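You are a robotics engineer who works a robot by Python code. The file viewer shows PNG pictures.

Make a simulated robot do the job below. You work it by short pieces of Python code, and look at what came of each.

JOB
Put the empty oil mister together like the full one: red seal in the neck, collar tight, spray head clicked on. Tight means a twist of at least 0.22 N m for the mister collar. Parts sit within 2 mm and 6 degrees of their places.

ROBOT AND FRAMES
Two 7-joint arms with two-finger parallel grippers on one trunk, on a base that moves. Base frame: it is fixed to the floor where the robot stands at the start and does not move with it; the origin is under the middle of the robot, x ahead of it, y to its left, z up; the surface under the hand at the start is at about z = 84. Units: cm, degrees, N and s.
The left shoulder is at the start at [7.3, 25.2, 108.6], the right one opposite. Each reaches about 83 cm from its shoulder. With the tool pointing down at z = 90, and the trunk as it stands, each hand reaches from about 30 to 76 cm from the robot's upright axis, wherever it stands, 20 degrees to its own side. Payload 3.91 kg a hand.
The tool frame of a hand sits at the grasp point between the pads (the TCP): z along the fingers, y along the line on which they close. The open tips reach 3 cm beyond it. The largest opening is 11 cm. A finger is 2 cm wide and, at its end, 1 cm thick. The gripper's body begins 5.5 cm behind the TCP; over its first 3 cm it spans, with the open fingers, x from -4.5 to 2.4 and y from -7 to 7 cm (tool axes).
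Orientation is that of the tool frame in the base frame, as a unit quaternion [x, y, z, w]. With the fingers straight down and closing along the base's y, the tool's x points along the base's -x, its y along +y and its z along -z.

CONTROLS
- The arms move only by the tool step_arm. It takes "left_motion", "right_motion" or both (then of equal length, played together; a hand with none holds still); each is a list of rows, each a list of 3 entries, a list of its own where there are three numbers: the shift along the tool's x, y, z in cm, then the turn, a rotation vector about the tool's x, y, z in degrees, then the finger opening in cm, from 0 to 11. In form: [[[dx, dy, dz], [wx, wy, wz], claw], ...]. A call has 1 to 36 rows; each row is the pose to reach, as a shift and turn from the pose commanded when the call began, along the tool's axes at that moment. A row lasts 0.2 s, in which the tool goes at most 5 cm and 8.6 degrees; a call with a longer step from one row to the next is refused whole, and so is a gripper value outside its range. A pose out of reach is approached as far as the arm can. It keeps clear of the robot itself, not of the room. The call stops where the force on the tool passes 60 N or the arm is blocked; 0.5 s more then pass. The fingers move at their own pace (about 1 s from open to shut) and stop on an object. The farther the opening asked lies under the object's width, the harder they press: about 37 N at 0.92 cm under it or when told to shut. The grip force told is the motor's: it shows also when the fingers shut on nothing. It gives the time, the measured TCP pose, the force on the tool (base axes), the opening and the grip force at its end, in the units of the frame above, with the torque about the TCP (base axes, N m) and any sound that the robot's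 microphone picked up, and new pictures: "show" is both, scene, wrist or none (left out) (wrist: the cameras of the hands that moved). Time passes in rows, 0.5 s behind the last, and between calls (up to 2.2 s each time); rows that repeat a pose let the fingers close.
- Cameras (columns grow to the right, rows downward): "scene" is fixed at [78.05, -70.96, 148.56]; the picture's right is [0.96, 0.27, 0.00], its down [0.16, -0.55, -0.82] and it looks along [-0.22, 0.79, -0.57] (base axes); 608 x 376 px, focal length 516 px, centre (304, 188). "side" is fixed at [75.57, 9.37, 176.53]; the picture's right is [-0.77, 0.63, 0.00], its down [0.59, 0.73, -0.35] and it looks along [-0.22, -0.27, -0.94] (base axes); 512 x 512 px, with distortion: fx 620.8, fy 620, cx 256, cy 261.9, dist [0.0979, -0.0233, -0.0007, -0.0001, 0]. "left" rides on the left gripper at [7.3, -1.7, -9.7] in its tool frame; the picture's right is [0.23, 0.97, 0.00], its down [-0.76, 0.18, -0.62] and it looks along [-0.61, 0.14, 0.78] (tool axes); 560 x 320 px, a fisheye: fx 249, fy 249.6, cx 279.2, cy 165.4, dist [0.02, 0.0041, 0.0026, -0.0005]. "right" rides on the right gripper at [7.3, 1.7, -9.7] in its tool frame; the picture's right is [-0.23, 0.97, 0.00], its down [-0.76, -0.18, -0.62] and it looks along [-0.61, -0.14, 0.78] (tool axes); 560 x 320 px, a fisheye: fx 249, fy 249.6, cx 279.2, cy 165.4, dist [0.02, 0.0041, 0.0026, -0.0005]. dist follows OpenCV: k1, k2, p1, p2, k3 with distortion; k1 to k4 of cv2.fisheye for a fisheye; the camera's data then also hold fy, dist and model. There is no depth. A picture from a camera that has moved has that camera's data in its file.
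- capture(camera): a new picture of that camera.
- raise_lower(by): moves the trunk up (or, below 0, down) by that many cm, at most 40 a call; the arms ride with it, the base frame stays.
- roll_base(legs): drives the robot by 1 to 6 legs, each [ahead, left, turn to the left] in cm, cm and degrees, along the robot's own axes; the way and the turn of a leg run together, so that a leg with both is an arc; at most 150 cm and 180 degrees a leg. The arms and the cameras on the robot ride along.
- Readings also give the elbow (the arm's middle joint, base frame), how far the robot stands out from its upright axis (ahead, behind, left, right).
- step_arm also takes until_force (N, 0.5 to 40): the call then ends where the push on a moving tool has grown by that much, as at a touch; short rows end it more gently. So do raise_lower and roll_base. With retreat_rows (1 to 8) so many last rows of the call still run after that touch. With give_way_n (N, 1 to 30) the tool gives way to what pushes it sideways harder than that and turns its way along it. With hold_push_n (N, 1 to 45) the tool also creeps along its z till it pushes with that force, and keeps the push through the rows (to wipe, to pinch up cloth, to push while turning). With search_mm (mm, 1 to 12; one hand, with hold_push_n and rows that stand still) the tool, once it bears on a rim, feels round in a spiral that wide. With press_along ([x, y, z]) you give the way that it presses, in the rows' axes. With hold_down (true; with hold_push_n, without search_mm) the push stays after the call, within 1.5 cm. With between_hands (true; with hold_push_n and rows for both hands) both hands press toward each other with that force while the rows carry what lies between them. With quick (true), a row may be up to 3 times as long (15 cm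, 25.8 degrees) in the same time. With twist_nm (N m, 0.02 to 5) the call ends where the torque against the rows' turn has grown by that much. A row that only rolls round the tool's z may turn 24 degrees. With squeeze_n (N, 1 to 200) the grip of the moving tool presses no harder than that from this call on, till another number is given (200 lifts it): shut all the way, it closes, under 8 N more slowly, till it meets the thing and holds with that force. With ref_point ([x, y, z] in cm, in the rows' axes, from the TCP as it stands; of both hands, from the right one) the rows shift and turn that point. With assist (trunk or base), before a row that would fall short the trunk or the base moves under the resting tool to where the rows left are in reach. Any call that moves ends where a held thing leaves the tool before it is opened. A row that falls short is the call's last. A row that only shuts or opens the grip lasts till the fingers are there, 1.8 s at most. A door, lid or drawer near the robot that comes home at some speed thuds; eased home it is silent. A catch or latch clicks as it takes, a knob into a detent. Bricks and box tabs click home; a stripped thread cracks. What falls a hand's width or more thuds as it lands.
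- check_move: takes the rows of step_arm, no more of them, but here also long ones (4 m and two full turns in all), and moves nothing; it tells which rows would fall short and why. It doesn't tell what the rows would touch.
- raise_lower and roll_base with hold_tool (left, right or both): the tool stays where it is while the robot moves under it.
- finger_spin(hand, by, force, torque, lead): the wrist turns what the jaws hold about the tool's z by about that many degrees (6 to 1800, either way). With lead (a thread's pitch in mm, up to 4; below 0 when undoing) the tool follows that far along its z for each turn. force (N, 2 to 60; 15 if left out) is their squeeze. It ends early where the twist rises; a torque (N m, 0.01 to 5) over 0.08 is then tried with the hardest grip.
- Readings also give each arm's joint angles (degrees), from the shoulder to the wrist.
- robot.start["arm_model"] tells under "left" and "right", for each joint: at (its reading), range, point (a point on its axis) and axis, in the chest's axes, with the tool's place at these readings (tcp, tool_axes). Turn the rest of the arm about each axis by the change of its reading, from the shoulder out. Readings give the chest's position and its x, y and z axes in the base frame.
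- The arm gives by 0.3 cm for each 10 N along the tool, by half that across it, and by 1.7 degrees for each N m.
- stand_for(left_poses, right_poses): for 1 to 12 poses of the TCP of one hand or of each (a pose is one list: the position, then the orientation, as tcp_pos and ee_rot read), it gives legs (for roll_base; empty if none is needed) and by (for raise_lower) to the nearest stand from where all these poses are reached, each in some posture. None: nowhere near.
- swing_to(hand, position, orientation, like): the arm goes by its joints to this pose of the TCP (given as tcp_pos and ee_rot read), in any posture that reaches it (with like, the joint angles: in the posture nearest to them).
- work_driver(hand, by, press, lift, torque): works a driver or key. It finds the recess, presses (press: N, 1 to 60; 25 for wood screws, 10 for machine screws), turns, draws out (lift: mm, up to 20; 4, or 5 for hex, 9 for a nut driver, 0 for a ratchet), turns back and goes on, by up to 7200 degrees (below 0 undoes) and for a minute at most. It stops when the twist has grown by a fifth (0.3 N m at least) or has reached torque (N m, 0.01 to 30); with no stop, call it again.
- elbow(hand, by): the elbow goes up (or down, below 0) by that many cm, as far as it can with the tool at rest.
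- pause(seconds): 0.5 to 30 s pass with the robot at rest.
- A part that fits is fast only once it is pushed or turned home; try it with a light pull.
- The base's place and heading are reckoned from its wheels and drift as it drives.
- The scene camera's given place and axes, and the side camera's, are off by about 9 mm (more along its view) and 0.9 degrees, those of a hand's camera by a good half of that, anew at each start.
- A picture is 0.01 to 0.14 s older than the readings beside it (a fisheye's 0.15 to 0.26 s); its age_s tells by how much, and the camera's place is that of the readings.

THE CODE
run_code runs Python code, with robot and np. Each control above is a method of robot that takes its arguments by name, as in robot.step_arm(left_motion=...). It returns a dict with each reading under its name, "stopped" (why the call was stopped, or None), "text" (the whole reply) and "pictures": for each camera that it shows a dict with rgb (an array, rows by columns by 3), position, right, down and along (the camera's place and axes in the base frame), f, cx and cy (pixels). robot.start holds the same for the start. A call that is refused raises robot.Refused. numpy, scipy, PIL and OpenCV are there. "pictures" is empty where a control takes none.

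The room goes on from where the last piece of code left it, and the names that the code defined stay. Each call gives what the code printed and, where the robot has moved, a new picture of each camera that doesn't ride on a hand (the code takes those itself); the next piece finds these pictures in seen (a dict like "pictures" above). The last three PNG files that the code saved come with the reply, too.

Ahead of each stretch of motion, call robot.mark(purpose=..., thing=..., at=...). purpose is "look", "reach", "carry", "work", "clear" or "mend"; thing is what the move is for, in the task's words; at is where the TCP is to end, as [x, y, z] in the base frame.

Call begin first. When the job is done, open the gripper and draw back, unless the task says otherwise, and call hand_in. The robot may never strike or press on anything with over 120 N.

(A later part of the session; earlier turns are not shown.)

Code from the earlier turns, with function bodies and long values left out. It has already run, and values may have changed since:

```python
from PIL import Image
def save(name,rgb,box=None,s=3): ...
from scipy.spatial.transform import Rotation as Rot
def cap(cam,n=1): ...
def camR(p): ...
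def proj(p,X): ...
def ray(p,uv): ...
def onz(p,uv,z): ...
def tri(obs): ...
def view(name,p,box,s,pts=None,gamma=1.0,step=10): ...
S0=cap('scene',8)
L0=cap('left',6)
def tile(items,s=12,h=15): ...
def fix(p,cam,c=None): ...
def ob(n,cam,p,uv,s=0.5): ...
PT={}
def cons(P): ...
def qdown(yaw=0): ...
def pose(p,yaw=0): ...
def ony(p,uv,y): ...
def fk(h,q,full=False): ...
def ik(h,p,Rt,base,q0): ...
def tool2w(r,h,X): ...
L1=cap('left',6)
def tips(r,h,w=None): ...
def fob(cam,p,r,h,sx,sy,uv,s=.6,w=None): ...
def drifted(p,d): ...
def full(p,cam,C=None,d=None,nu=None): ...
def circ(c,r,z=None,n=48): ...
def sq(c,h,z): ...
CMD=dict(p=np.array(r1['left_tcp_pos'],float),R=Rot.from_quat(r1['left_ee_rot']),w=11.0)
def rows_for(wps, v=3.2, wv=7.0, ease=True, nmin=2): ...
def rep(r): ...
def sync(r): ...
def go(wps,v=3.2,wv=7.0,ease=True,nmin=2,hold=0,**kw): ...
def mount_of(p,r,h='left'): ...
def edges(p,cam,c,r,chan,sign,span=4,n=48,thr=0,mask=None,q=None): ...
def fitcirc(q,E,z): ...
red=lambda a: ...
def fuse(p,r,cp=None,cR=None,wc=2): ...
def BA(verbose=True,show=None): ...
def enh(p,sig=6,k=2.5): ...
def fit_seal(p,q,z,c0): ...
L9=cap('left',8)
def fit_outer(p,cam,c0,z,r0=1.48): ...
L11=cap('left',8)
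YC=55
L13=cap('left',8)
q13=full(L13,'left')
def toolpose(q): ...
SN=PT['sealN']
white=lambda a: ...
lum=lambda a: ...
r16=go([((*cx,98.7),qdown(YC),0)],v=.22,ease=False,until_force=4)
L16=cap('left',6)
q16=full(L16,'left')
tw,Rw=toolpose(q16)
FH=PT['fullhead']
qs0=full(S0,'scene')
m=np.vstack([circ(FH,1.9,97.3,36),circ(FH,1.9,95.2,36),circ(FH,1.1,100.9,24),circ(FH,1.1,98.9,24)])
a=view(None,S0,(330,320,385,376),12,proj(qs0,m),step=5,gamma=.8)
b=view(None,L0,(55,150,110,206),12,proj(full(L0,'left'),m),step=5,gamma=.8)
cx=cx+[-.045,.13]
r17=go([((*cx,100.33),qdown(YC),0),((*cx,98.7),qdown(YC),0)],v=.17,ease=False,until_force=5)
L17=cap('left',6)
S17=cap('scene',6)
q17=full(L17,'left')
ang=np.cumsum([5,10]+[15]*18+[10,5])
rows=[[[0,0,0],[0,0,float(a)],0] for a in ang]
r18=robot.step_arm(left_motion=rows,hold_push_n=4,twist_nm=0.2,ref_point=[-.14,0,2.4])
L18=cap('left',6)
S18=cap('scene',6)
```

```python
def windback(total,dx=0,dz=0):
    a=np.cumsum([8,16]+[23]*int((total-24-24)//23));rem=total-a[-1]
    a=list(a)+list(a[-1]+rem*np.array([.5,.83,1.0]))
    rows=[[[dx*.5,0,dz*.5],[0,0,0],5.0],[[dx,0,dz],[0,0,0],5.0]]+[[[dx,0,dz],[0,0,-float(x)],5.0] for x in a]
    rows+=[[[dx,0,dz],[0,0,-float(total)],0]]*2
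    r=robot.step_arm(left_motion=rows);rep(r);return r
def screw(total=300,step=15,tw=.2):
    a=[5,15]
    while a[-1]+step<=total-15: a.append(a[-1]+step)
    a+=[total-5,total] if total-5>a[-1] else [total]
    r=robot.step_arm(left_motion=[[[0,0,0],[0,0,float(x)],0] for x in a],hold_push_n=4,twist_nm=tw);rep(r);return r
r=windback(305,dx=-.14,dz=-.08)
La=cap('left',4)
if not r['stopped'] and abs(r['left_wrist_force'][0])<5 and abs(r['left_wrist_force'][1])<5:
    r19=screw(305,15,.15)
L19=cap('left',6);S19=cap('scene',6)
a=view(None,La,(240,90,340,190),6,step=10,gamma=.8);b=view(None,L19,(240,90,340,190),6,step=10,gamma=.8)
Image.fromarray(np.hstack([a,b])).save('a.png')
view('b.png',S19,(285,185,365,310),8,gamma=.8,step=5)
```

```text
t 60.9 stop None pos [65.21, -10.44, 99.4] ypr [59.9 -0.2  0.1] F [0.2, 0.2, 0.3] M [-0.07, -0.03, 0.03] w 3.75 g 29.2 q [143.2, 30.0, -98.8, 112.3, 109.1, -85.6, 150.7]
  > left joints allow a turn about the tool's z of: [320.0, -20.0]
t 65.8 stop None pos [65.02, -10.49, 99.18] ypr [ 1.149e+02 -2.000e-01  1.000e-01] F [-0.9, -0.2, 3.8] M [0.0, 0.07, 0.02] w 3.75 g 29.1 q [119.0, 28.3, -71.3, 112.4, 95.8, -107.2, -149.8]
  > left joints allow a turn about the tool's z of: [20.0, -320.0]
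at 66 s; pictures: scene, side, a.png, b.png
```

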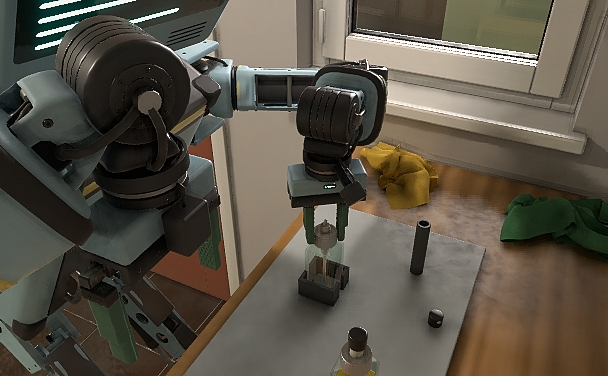

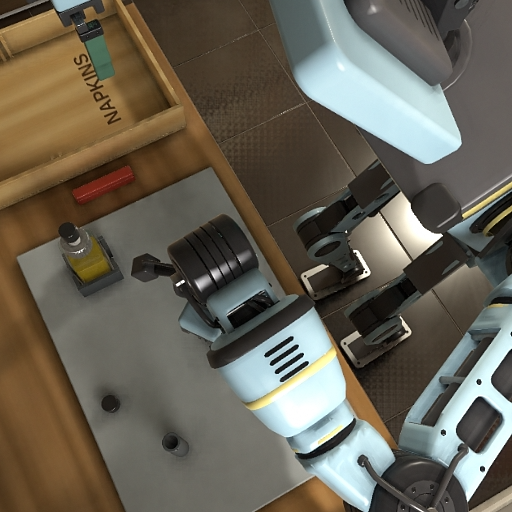

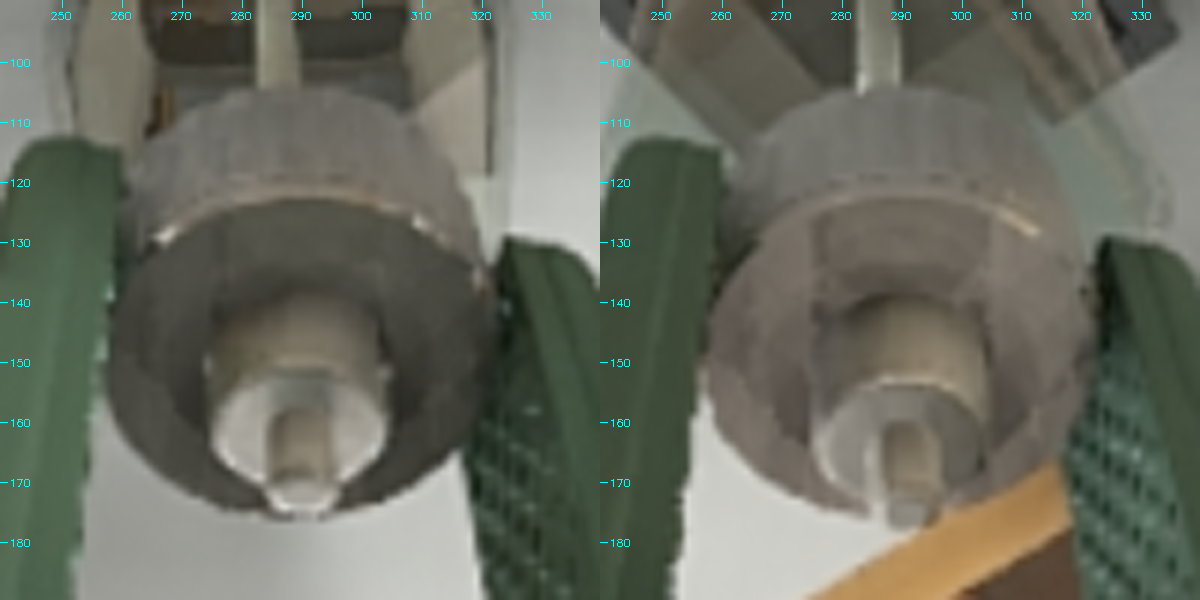

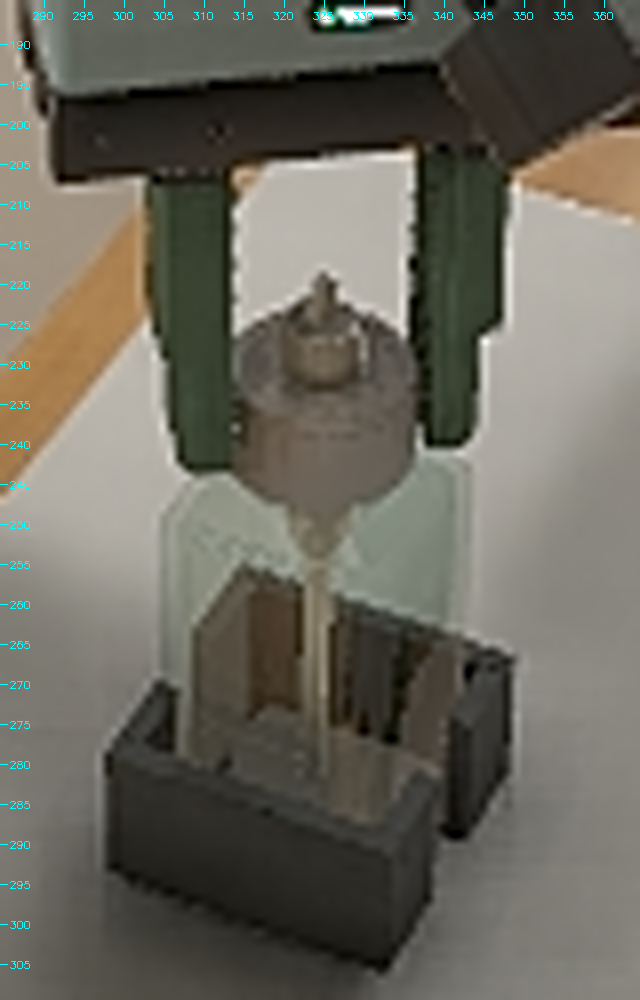

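```python
r=windback(305,dx=0,dz=-.08)
if not r['stopped'] and abs(r['left_wrist_force'][0])<5 and abs(r['left_wrist_force'][1])<5:
    r20=screw(305,10,.15)
L20=cap('left',6);S20=cap('scene',6)
view('a.png',L20,(215,35,360,190),6,step=10,gamma=.8)
view('b.png',S20,(285,185,365,310),8,gamma=.8,step=5)
```

```text
t 71.1 stop None pos [65.04, -10.52, 99.13] ypr [60.  -0.2  0.3] F [-0.3, 0.4, 0.3] M [0.0, -0.01, -0.01] w 3.7 g 27.9 q [143.6, 29.9, -100.1, 112.4, 109.2, -84.5, 150.4]
  > left joints allow a turn about the tool's z of: [320.0, -30.0]
t 77.7 stop None pos [65.21, -10.49, 98.8] ypr [ 1.151e+02 -2.000e-01  1.000e-01] F [0.3, -0.6, 2.9] M [0.0, 0.0, 0.01] w 3.7 g 28.3 q [119.4, 28.7, -72.5, 112.6, 95.7, -106.1, -149.7]
  > left joints allow a turn about the tool's z of: [20.0, -320.0]
at 78 s; pictures: scene, side, a.png, b.png
```

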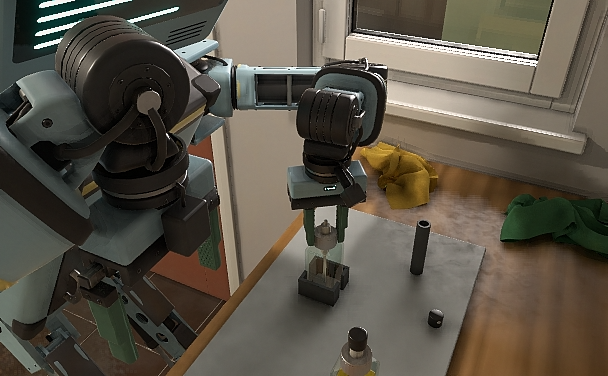

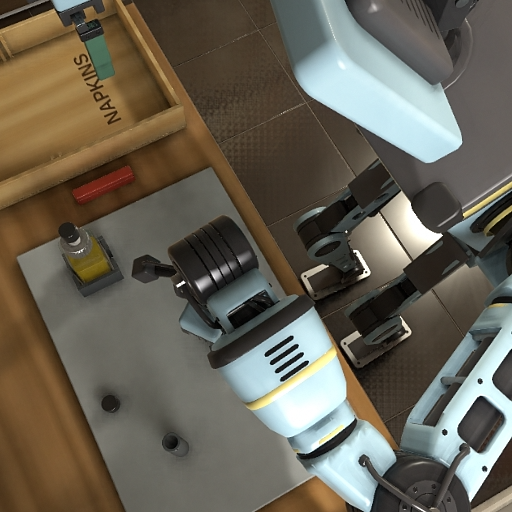

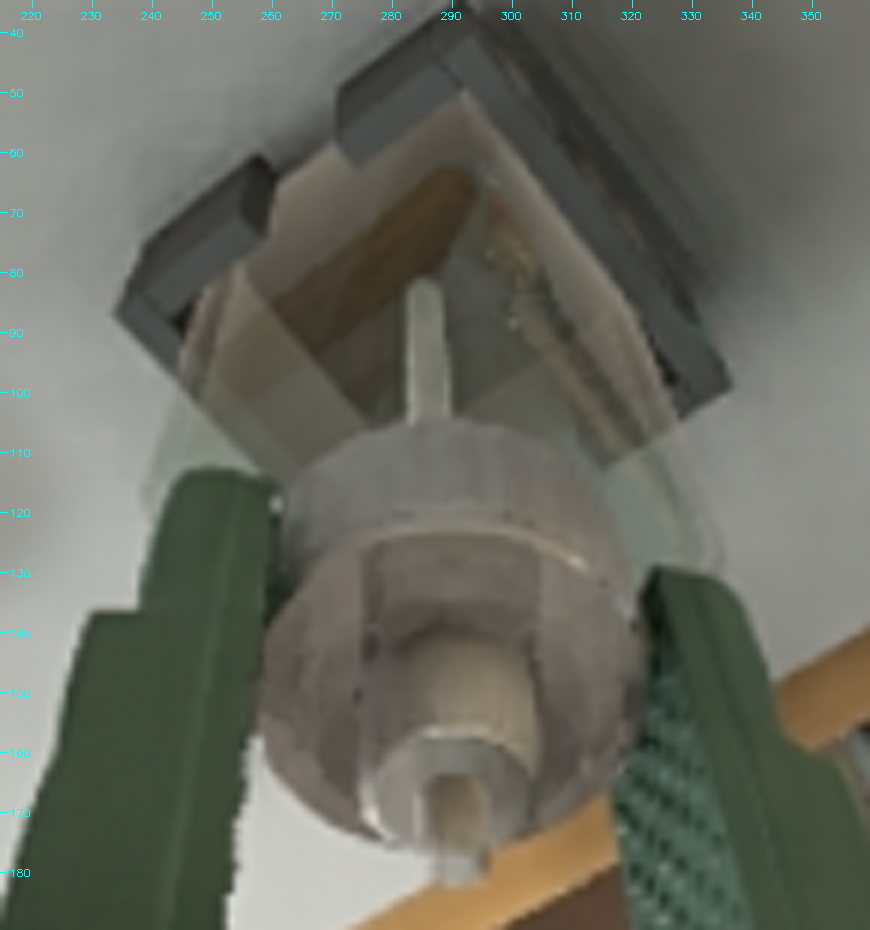

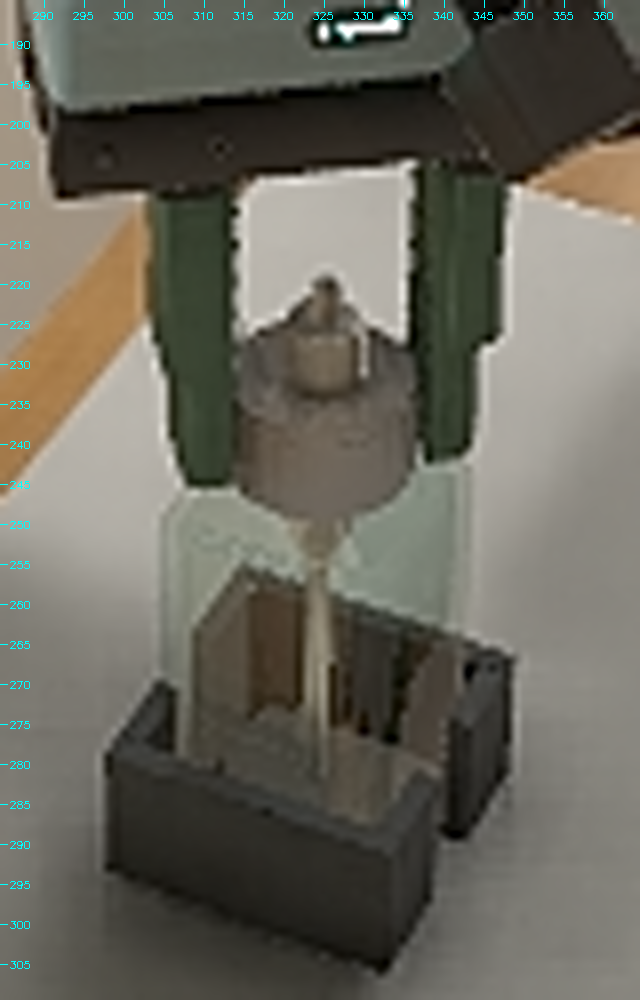

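```python
r=windback(260,dx=0,dz=-.08)
if not r['stopped'] and abs(r['left_wrist_force'][0])<5 and abs(r['left_wrist_force'][1])<5:
    r21=screw(260,8,.15)
L21=cap('left',6);S21=cap('scene',6)
view('a.png',L21,(215,35,360,190),6,step=10,gamma=.8)
view('b.png',S21,(285,185,365,310),8,gamma=.8,step=5)
```

```text
t 82.4 stop None pos [65.32, -10.36, 98.82] ypr [14.9 -0.   0.2] F [-0.3, 0.0, 0.1] M [-0.04, -0.02, 0.01] w 3.82 g 28.7 q [138.7, 30.5, -94.9, 112.5, 106.1, -88.4, 106.7]
  > left joints allow a turn about the tool's z of: [280.0, -80.0]
t 87.6 stop stopped in row 24 (left hand): the torque grew by the amount asked; the commanded pose is now the measured one pos [65.14, -10.49, 98.64] ypr [-1.618e+02 -1.000e-01 -0.000e+00] F [-0.7, -0.1, 0.0] M [-0.06, 0.04, -0.18] w 3.82 g 27.7 q [123.8, 29.9, -77.9, 113.0, 98.0, -101.3, -66.9]
  > left joints allow a turn about the tool's z of: [100.0, -240.0]
  > stopped in row 24 (left hand): the torque grew by the amount asked; the commanded pose is now the measured one
at 88 s; pictures: scene, side, a.png, b.png
```

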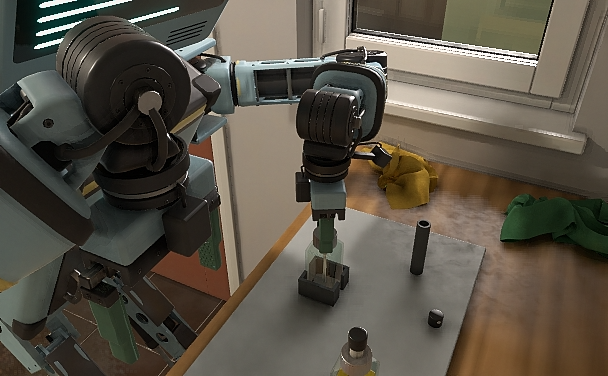

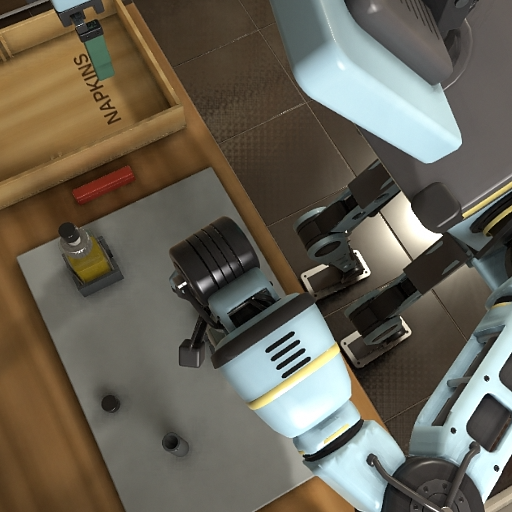

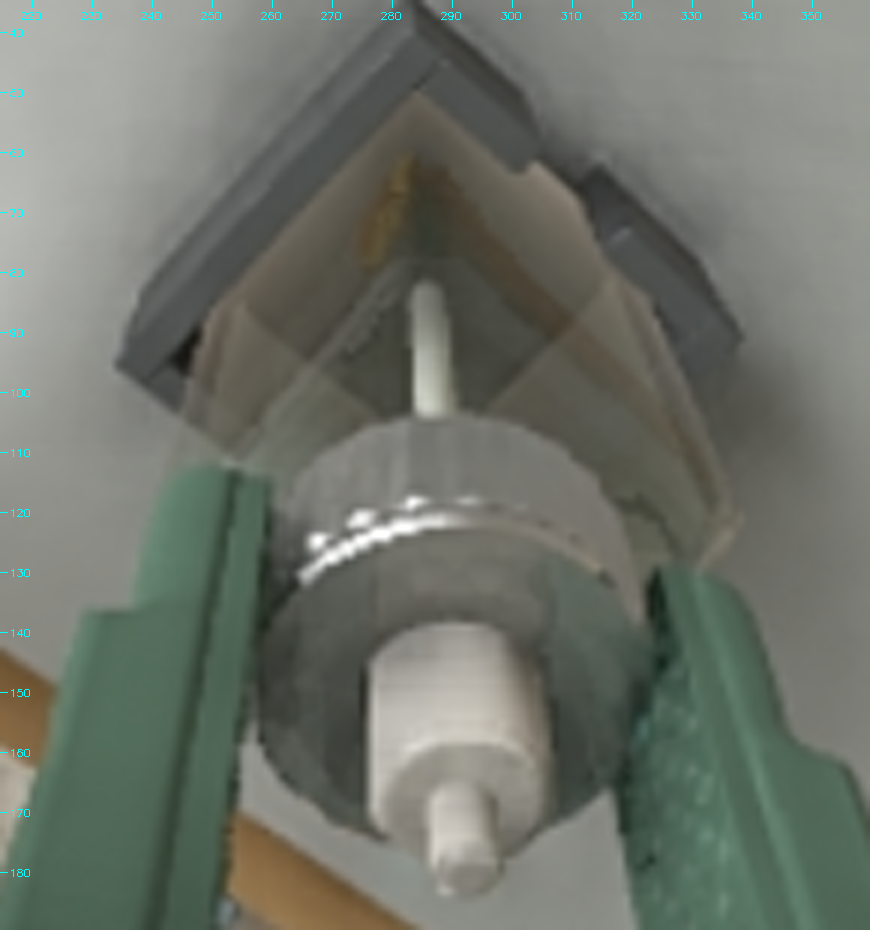

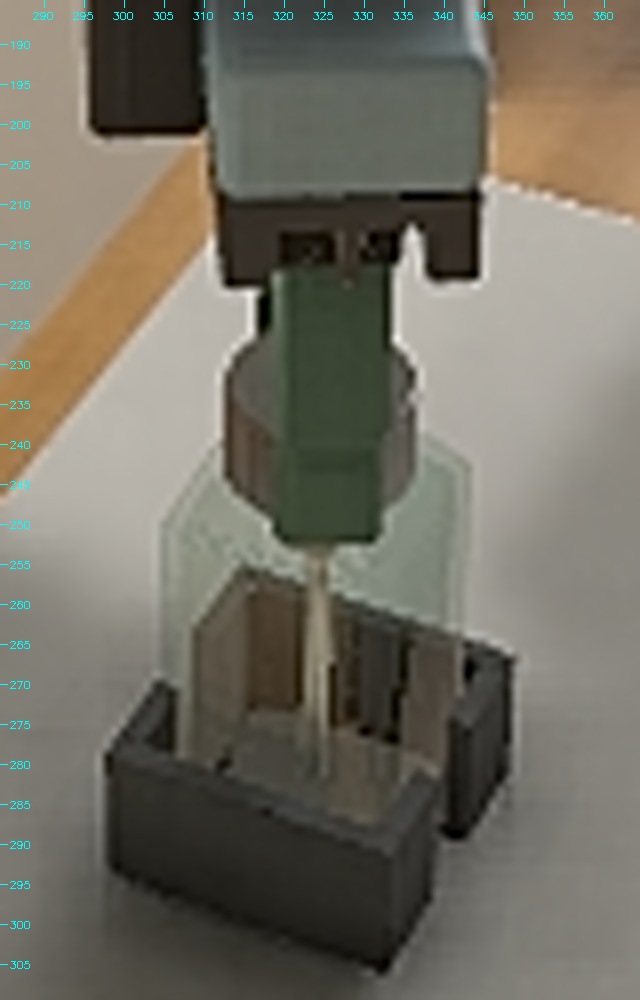

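```python
def nudge(a,n=3,tw=None):
    rows=[[[0,0,0],[0,0,float(a*(i+1)/n)],0] for i in range(n)]+[[[0,0,0],[0,0,float(a)],0]]*3
    r=robot.step_arm(left_motion=rows,**({'twist_nm':tw} if tw else {}));rep(r);return r
r=nudge(3,3,.5)
```

```text
t 88.9 stop None pos [65.15, -10.48, 98.64] ypr [-1.64e+02 -1.00e-01  1.00e-01] F [-0.3, 0.2, 1.2] M [0.0, -0.02, 0.04] w 3.82 g 28.5 q [123.6, 29.9, -77.7, 113.0, 97.9, -101.4, -69.3]
  > left joints allow a turn about the tool's z of: [100.0, -240.0]
at 89 s; pictures: scene, side
```

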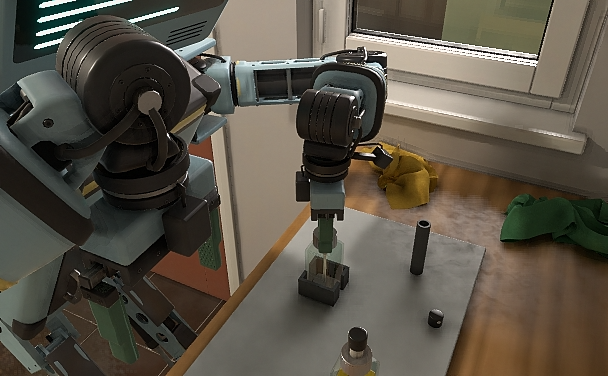

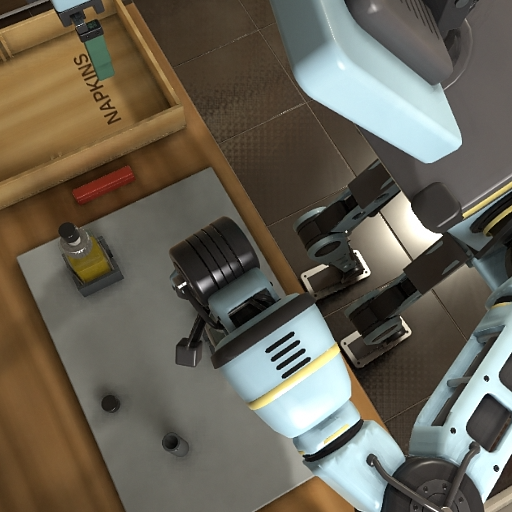

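```python
for i in range(8):
    r=nudge(2.0 if i==0 or mz<.2 else 1.2,2,.3);mz=r['left_moment'][2]
    if r['stopped'] or mz>=.29: break
```

```text
t 90.8 stop None pos [65.12, -10.49, 98.64] ypr [-1.659e+02 -0.000e+00  1.000e-01] F [1.5, 1.2, 0.0] M [0.0, -0.05, 0.16] w 3.82 g 27.7 q [123.5, 29.9, -77.6, 113.1, 97.8, -101.6, -70.9]
  > left joints allow a turn about the tool's z of: [100.0, -260.0]
t 92.3 stop None pos [65.1, -10.49, 98.64] ypr [-1.679e+02  1.000e-01  1.000e-01] F [2.2, 1.5, 0.2] M [-0.01, -0.01, 0.23] w 3.82 g 27.5 q [123.4, 29.8, -77.5, 113.2, 97.8, -101.7, -72.8]
  > left joints allow a turn about the tool's z of: [100.0, -250.0]
t 93.8 stop None pos [65.1, -10.49, 98.63] ypr [-1.687e+02  1.000e-01  1.000e-01] F [0.7, 0.8, 2.0] M [0.0, 0.05, 0.18] w 3.82 g 27.7 q [123.4, 29.8, -77.5, 113.1, 97.7, -101.8, -73.8]
  > left joints allow a turn about the tool's z of: [90.0, -250.0]
t 94.9 stop None pos [65.11, -10.49, 98.63] ypr [-1.712e+02 -1.000e-01 -0.000e+00] F [-2.0, -0.5, -1.1] M [-0.01, 0.05, 0.23] w 3.82 g 27.8 q [123.2, 29.8, -77.3, 113.0, 97.8, -101.9, -76.1]
  > left joints allow a turn about the tool's z of: [90.0, -250.0]
t 96.0 stop None pos [65.13, -10.49, 98.63] ypr [-1.72e+02 -1.00e-01 -0.00e+00] F [0.6, 0.1, 0.2] M [0.01, -0.02, 0.23] w 3.82 g 27.6 q [123.1, 29.8, -77.2, 113.0, 97.7, -102.0, -76.9]
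  > left joints allow a turn about the tool's z of: [90.0, -250.0]
t 97.1 stop None pos [65.15, -10.48, 98.63] ypr [-173.1    0.     0. ] F [0.1, 0.0, 0.5] M [0.0, -0.03, 0.21] w 3.77 g 27.5 q [123.1, 29.7, -77.1, 113.0, 97.6, -102.1, -78.3]
  > left joints allow a turn about the tool's z of: [90.0, -250.0]
t 98.2 stop None pos [65.16, -10.48, 98.63] ypr [-174.4    0.     0. ] F [0.4, -0.6, 0.1] M [-0.02, -0.02, 0.19] w 3.77 g 27.2 q [123.0, 29.7, -77.1, 113.0, 97.6, -102.1, -79.4]
  > left joints allow a turn about the tool's z of: [90.0, -270.0]
t 99.3 stop None pos [65.19, -10.48, 98.63] ypr [-1.764e+02 -1.000e-01 -0.000e+00] F [1.3, 0.6, 0.7] M [0.01, -0.02, 0.21] w 3.74 g 27.0 q [122.9, 29.7, -76.9, 112.9, 97.5, -102.3, -81.5]
  > left joints allow a turn about the tool's z of: [90.0, -260.0]
at 99 s; pictures: scene, side
```

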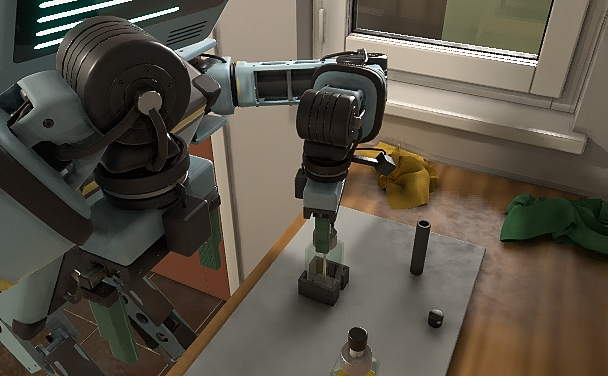

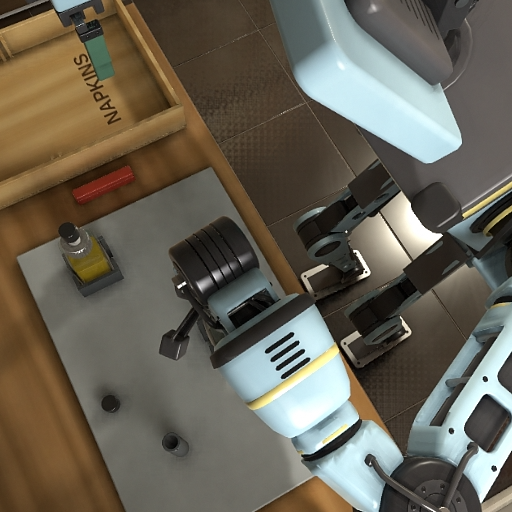

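```python
L22=cap('left',8);S22=cap('scene',6)
a=view(None,enh(L21,4,3),(250,95,330,190),8,step=10);b=view(None,enh(L22,4,3),(250,95,330,190),8,step=10)
Image.fromarray(np.hstack([a,b])).save('a.png')
a=view(None,S21,(290,205,360,310),8,step=10,gamma=.8);b=view(None,S22,(290,205,360,310),8,step=10,gamma=.8)
Image.fromarray(np.hstack([a,b])).save('b.png')
```

```text
at 99 s; pictures: a.png, b.png
```

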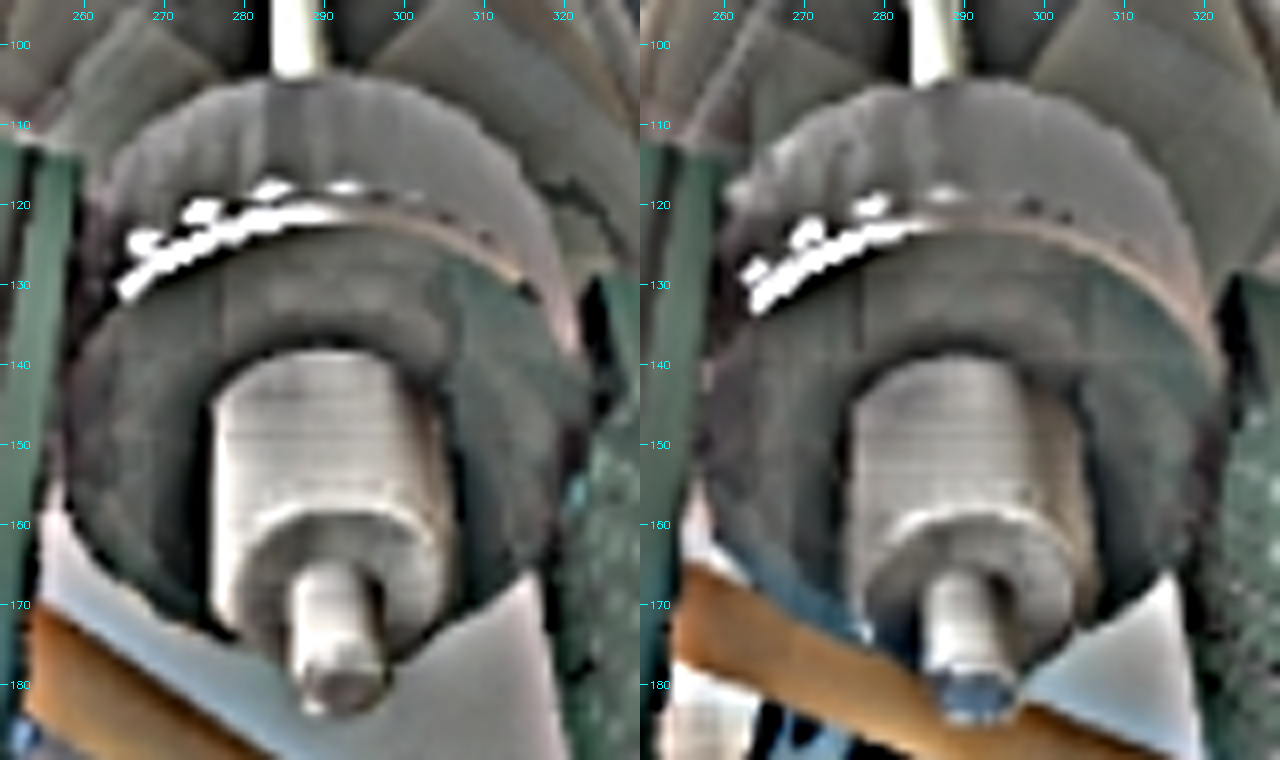

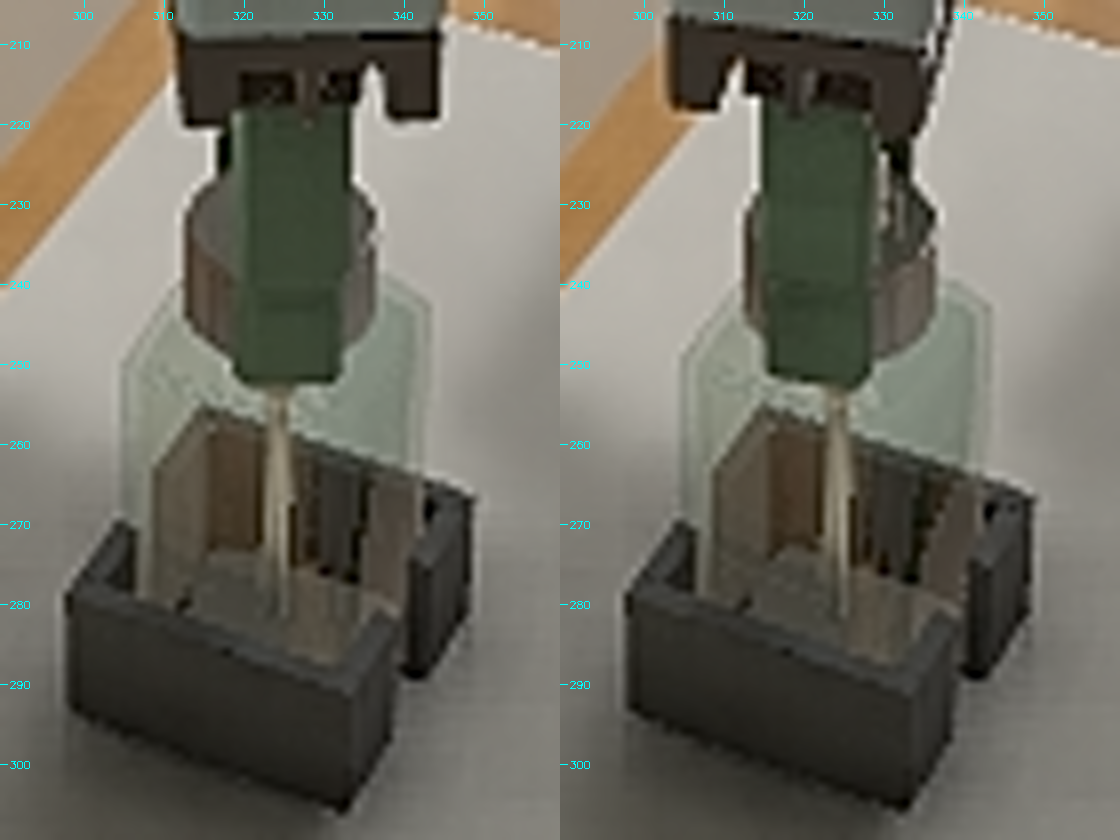

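```python
rows=[[[0,0,0],[0,0,0],0]]*3+[[[0,0,0],[0,0,float(a)],0] for a in np.arange(1,9)*.9]+[[[0,0,0],[0,0,7.2],0]]*3
r=robot.step_arm(left_motion=rows,squeeze_n=200,twist_nm=.14);rep(r)
L23=cap('left',8)
a=view(None,enh(L22,4,3),(250,95,330,190),8,step=10);b=view(None,enh(L23,4,3),(250,95,330,190),8,step=10)
Image.fromarray(np.hstack([a,b])).save('a.png')
print(r['text'])
```

```text
t 101.9 stop stopped in row 11 (left hand): the torque grew by the amount asked; the commanded pose is now the measured one pos [65.12, -10.48, 98.63] ypr [177.9   0.    0. ] F [0.1, -0.4, 0.6] M [-0.04, -0.01, 0.01] w 3.7 g 34.9 q [125.5, 30.3, -80.5, 113.2, 98.8, -99.3, -87.4]
  > left joints allow a turn about the tool's z of: [80.0, -260.0]
  > stopped in row 11 (left hand): the torque grew by the amount asked; the commanded pose is now the measured one
time: 101.9
left_tcp_pos: [65.12, -10.48, 98.63]
left_ee_rot: [1.0, -0.018, 0.0, 0.0]
left_wrist_force: [0.1, -0.4, 0.6]
left_moment: [-0.04, -0.01, 0.01]
left_width: 3.7
left_grasp_force: 34.9
left_joint angles: [125.5, 30.3, -80.5, 113.2, 98.8, -99.3, -87.4]
left_elbow: [64.56, 19.85, 112.17]
right_tcp_pos: [58.81, -44.0, 117.23]
right_ee_rot: [0.093, 0.996, 0.0, -0.001]
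right_wrist_force: [0.2, -0.4, 0.7]
right_moment: [-0.02, 0.0, 0.01]
right_width: 11.01
right_grasp_force: 0.1
right_joint angles: [151.4, 46.9, -82.0, 101.3, 118.9, -114.4, 62.3]
right_elbow: [39.68, -63.91, 122.19]
left joints allow a turn about the tool's z of: [80.0, -260.0]
trunk travel left (down, up): [-35.5, 16.0]
robot x, y, heading: [20.49, -11.91, -10.7]
stands out: [53.2, 30.5, 45.9, 54.6]
chest position: [25.96, -12.96, 110.04]
chest axes: [[0.8472, -0.1598, -0.5066], [0.1853, 0.9827, 0.0], [0.4979, -0.0939, 0.8622]]
stopped in row 11 (left hand): the torque grew by the amount asked; the commanded pose is now the measured one
at 102 s; pictures: scene, side, a.png
```

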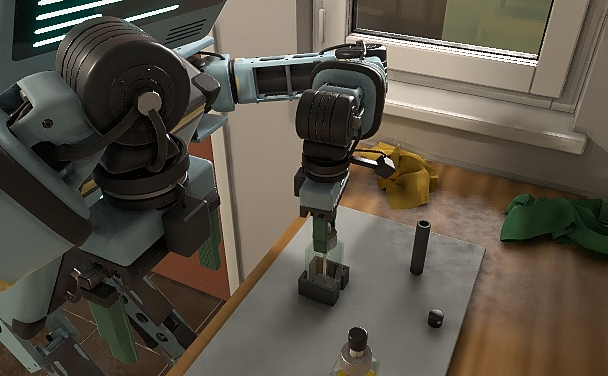

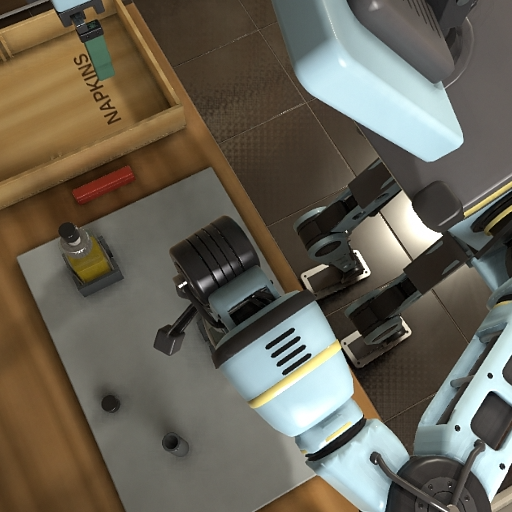

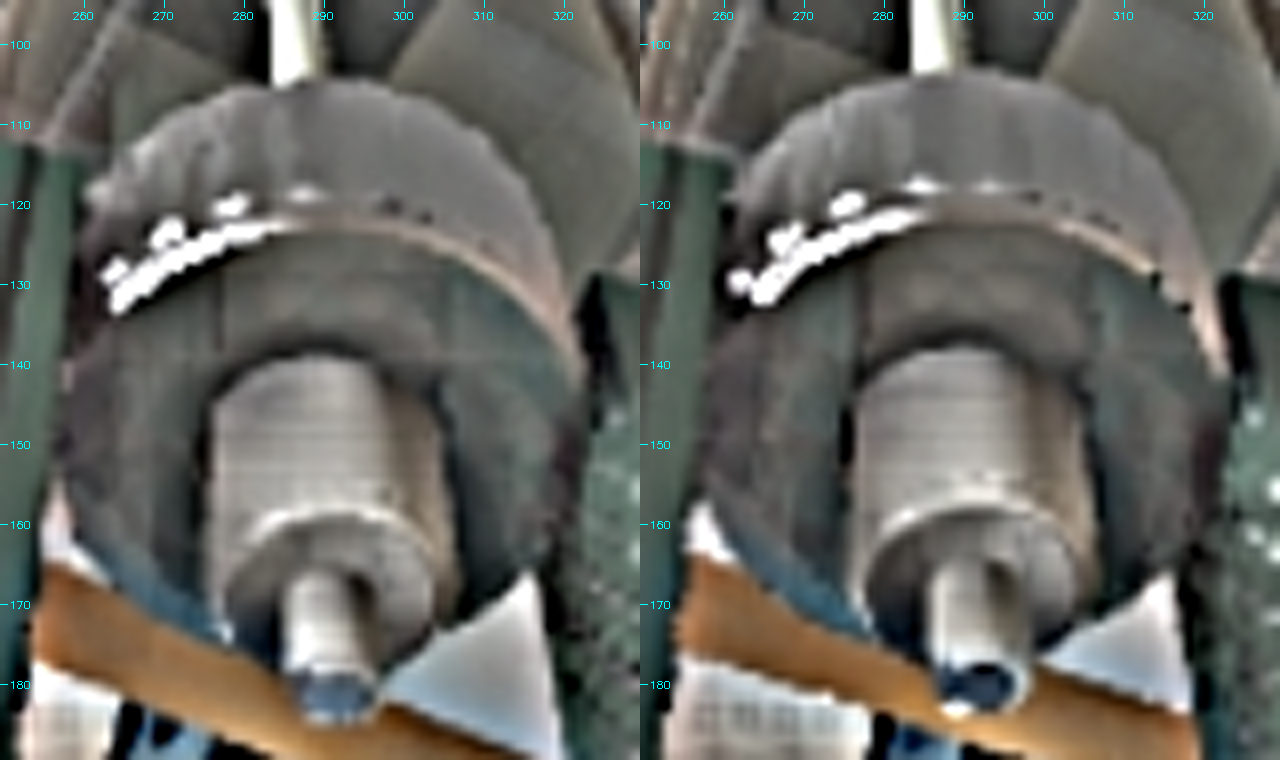

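```python
r=nudge(4.0,5,.45)
print(r['text'].split('\n')[-3:])
r=robot.pause(seconds=.6);rep(r)
```

```text
t 103.1 stop stopped in row 4 (left hand): the torque grew by the amount asked; the commanded pose is now the measured one pos [65.14, -10.47, 98.63] ypr [ 1.768e+02  1.000e-01 -0.000e+00] F [-0.3, 1.0, 0.4] M [-0.01, 0.01, 0.0] w 3.68 g 34.3 q [125.4, 30.2, -80.3, 113.1, 98.7, -99.5, -88.6]
  > left joints allow a turn about the tool's z of: [80.0, -260.0]
  > stopped in row 4 (left hand): the torque grew by the amount asked; the commanded pose is now the measured one
['chest position: [25.95, -12.96, 110.05]', 'chest axes: [[0.8472, -0.1598, -0.5066], [0.1853, 0.9827, 0.0], [0.4978, -0.0939, 0.8622]]', 'stopped in row 4 (left hand): the torque grew by the amount asked; the commanded pose is now the measured one']
t 103.7 stop None pos [65.14, -10.47, 98.63] ypr [ 1.769e+02  1.000e-01 -0.000e+00] F [-0.3, 0.9, 0.1] M [-0.03, -0.01, -0.01] w 3.68 g 34.0 q [125.4, 30.2, -80.4, 113.1, 98.7, -99.5, -88.5]
at 104 s; pictures: scene, side
```

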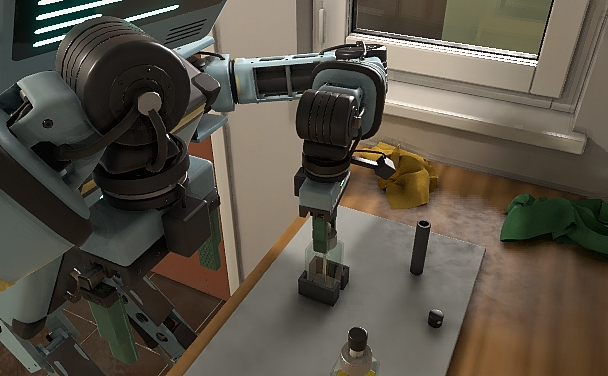

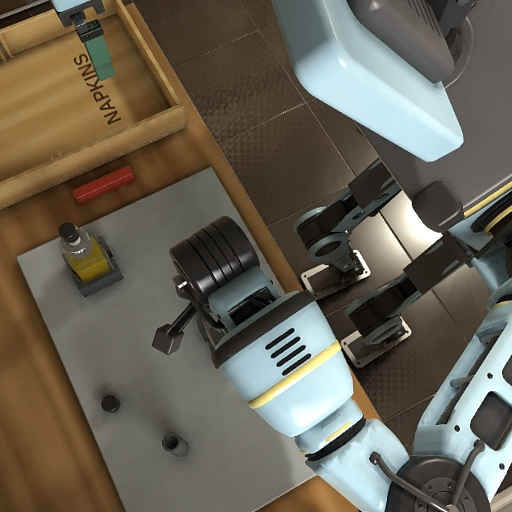

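```python
def oncyl(q,uv,c,r):
    d=ray(q,uv);o=np.array(q['position'])-np.r_[c[:2],0]
    a=d[:2]@d[:2];b=2*o[:2]@d[:2];cc=o[:2]@o[:2]-r*r;D=max(b*b-4*a*cc,0)
    X=o+d*(-b-np.sqrt(D))/(2*a);return round(np.degrees(np.arctan2(X[1],X[0])),1),round(X[2],2)
H=PT['head'];FH=PT['fullhead']
qL0=full(L0,'left');off=proj(qL0,FH)[0]-[70,187]
print('full',oncyl(qL0,np.array([69.3,183]),FH,1.08),oncyl(qL0,np.array([69.3,183])+off,FH,1.08),'loose',oncyl(full(S0,'scene'),(438.3,321.8),H,1.08))
def ring(c,z): return circ(c,1.08,z,12)
m=np.vstack([ring(FH,100.9),ring(FH,99.05)]);m2=np.vstack([ring(H,87.05),ring(H,85.23)])
ims=[]
for p,cam,c,mm in [(L0,'left',FH,m),(L1,'left',FH,m),(L11,'left',FH,m),(L9,'left',FH,m),(S0,'scene',H,m2),(L9,'left',H,m2)]:
    q=full(p,cam);u,v=proj(q,c-[0,0,.9])[0];print(u,v)
    u=int(np.clip(u,16,p['rgb'].shape[1]-17));v=int(np.clip(v,16,p['rgb'].shape[0]-17))
    ims.append(view(None,p,(u-16,v-16,u+16,v+16),13,proj(q,mm),step=5,gamma=.7))
Image.fromarray(np.vstack([np.hstack(ims[:3]),np.hstack(ims[3:])])).save('a.png')
```

```text
full (np.float64(175.3), np.float64(100.51)) (np.float64(174.4), np.float64(100.72)) loose (np.float64(-59.8), np.float64(86.44))
71.68106139413419 184.86486617692373
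150.99195694160062 132.12036723258745
102.9325691858264 124.08711899280917
-24.22714392195445 23.145138671476246
434.87122293119984 318.10810371843615
188.05341431889235 80.42818472775261
at 104 s; pictures: a.png
```

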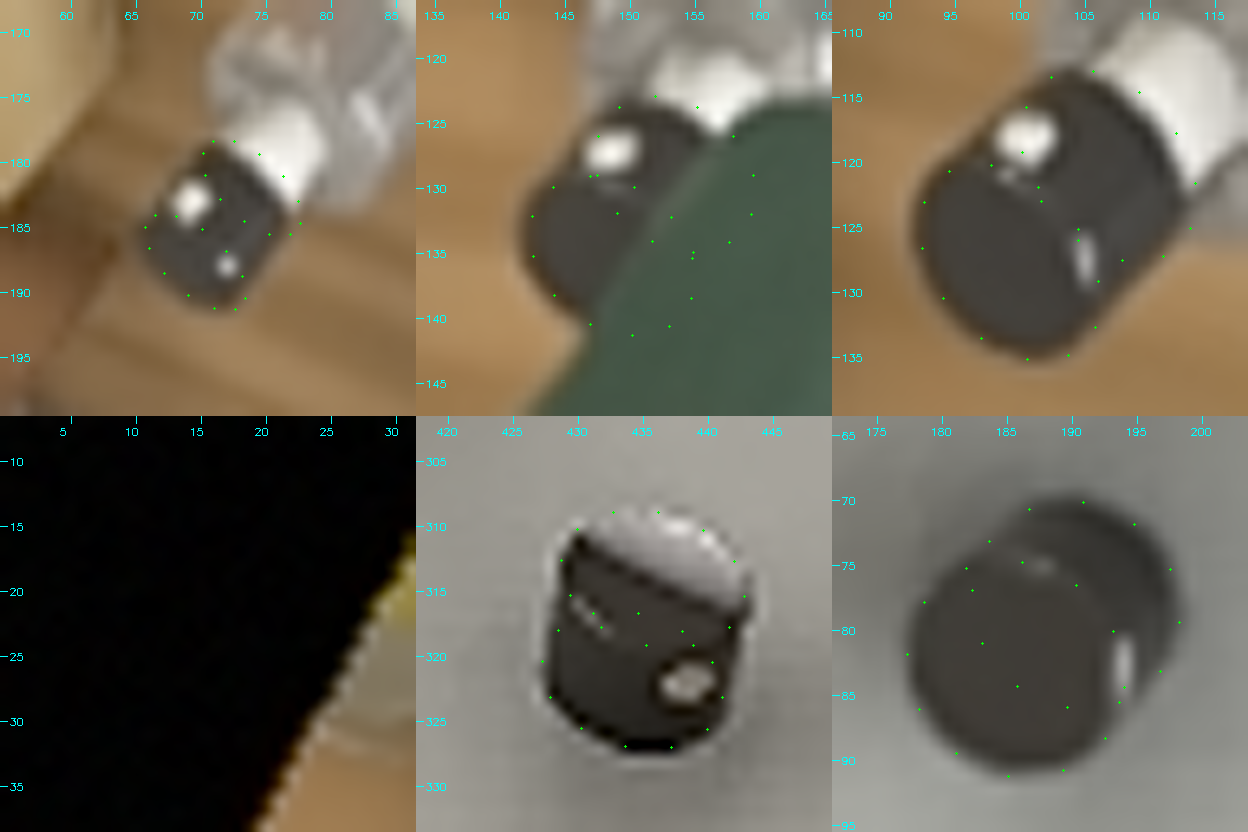

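```python
qL11=full(L11,'left');qL1=full(L1,'left')
print(oncyl(qL11,np.array([100.4,118])+[.8,.5],FH,1.1),oncyl(qL11,np.array([100.4,118]),FH,1.1),oncyl(qL1,np.array([148.6,127.1])+[.8,.5],FH,1.1))
CMD.update(p=np.array([65.15,-10.48,98.63]),R=Rot.from_quat(r['left_ee_rot']),w=5.0)
YH=-215
rows=[[[0,0,0],[0,0,0],5.0]]*2+rows_for([((65.15,-10.48,102.5),qdown(-183.1),5),((66.3,-10.7,104.5),qdown(-185),5),((77,-12.3,103),qdown(-202),4.8),((83.5,-13.2,97),qdown(-213),4.6),((84.0,-13.23,93),qdown(YH),4.5)],v=3.0)
print(robot.check_move(left_motion=rows)['text'])
robot.mark(purpose="reach",thing="spray head",at=[84.0,-13.23,88.6])
r24=robot.step_arm(left_motion=rows);rep(r24)
CMD.update(p=np.array([84.0,-13.23,93]),R=qdown(YH),w=4.5)
L24=cap('left',8);S24=cap('scene',8);D24=cap('side',6)
f24=fuse(L24,r24,CMD['p'],CMD['R']);q24=full(L24,'left')
view('a.png',L24,(255,80,320,140),16,proj(q24,np.vstack([circ(H,1.08,87.05,24),circ(H,1.08,85.23,24)])),step=5,gamma=.7)
view('b.png',S24,(295,205,360,275),12,gamma=.8,step=5)
```

```text
(np.float64(169.2), np.float64(100.41)) (np.float64(177.4), np.float64(100.36)) (np.float64(168.7), np.float64(100.46))
every row is in reach
t 107.4 stop None pos [83.86, -13.21, 92.93] ypr [145.    0.2  -0.2] F [-0.8, -0.2, 0.0] M [-0.02, 0.02, -0.02] w 4.6 g 0.0 q [121.5, 16.2, -86.9, 65.1, 89.4, -93.6, -155.4]
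  > left joints allow a turn about the tool's z of: [10.0, -320.0]
fused [ 83.95 -13.26  93.  ] cam [-0.   -0.1   0.06] read [-0.09  0.05 -0.07] cmd [0.05 0.03 0.  ]
at 107 s; pictures: scene, side, a.png, b.png
```

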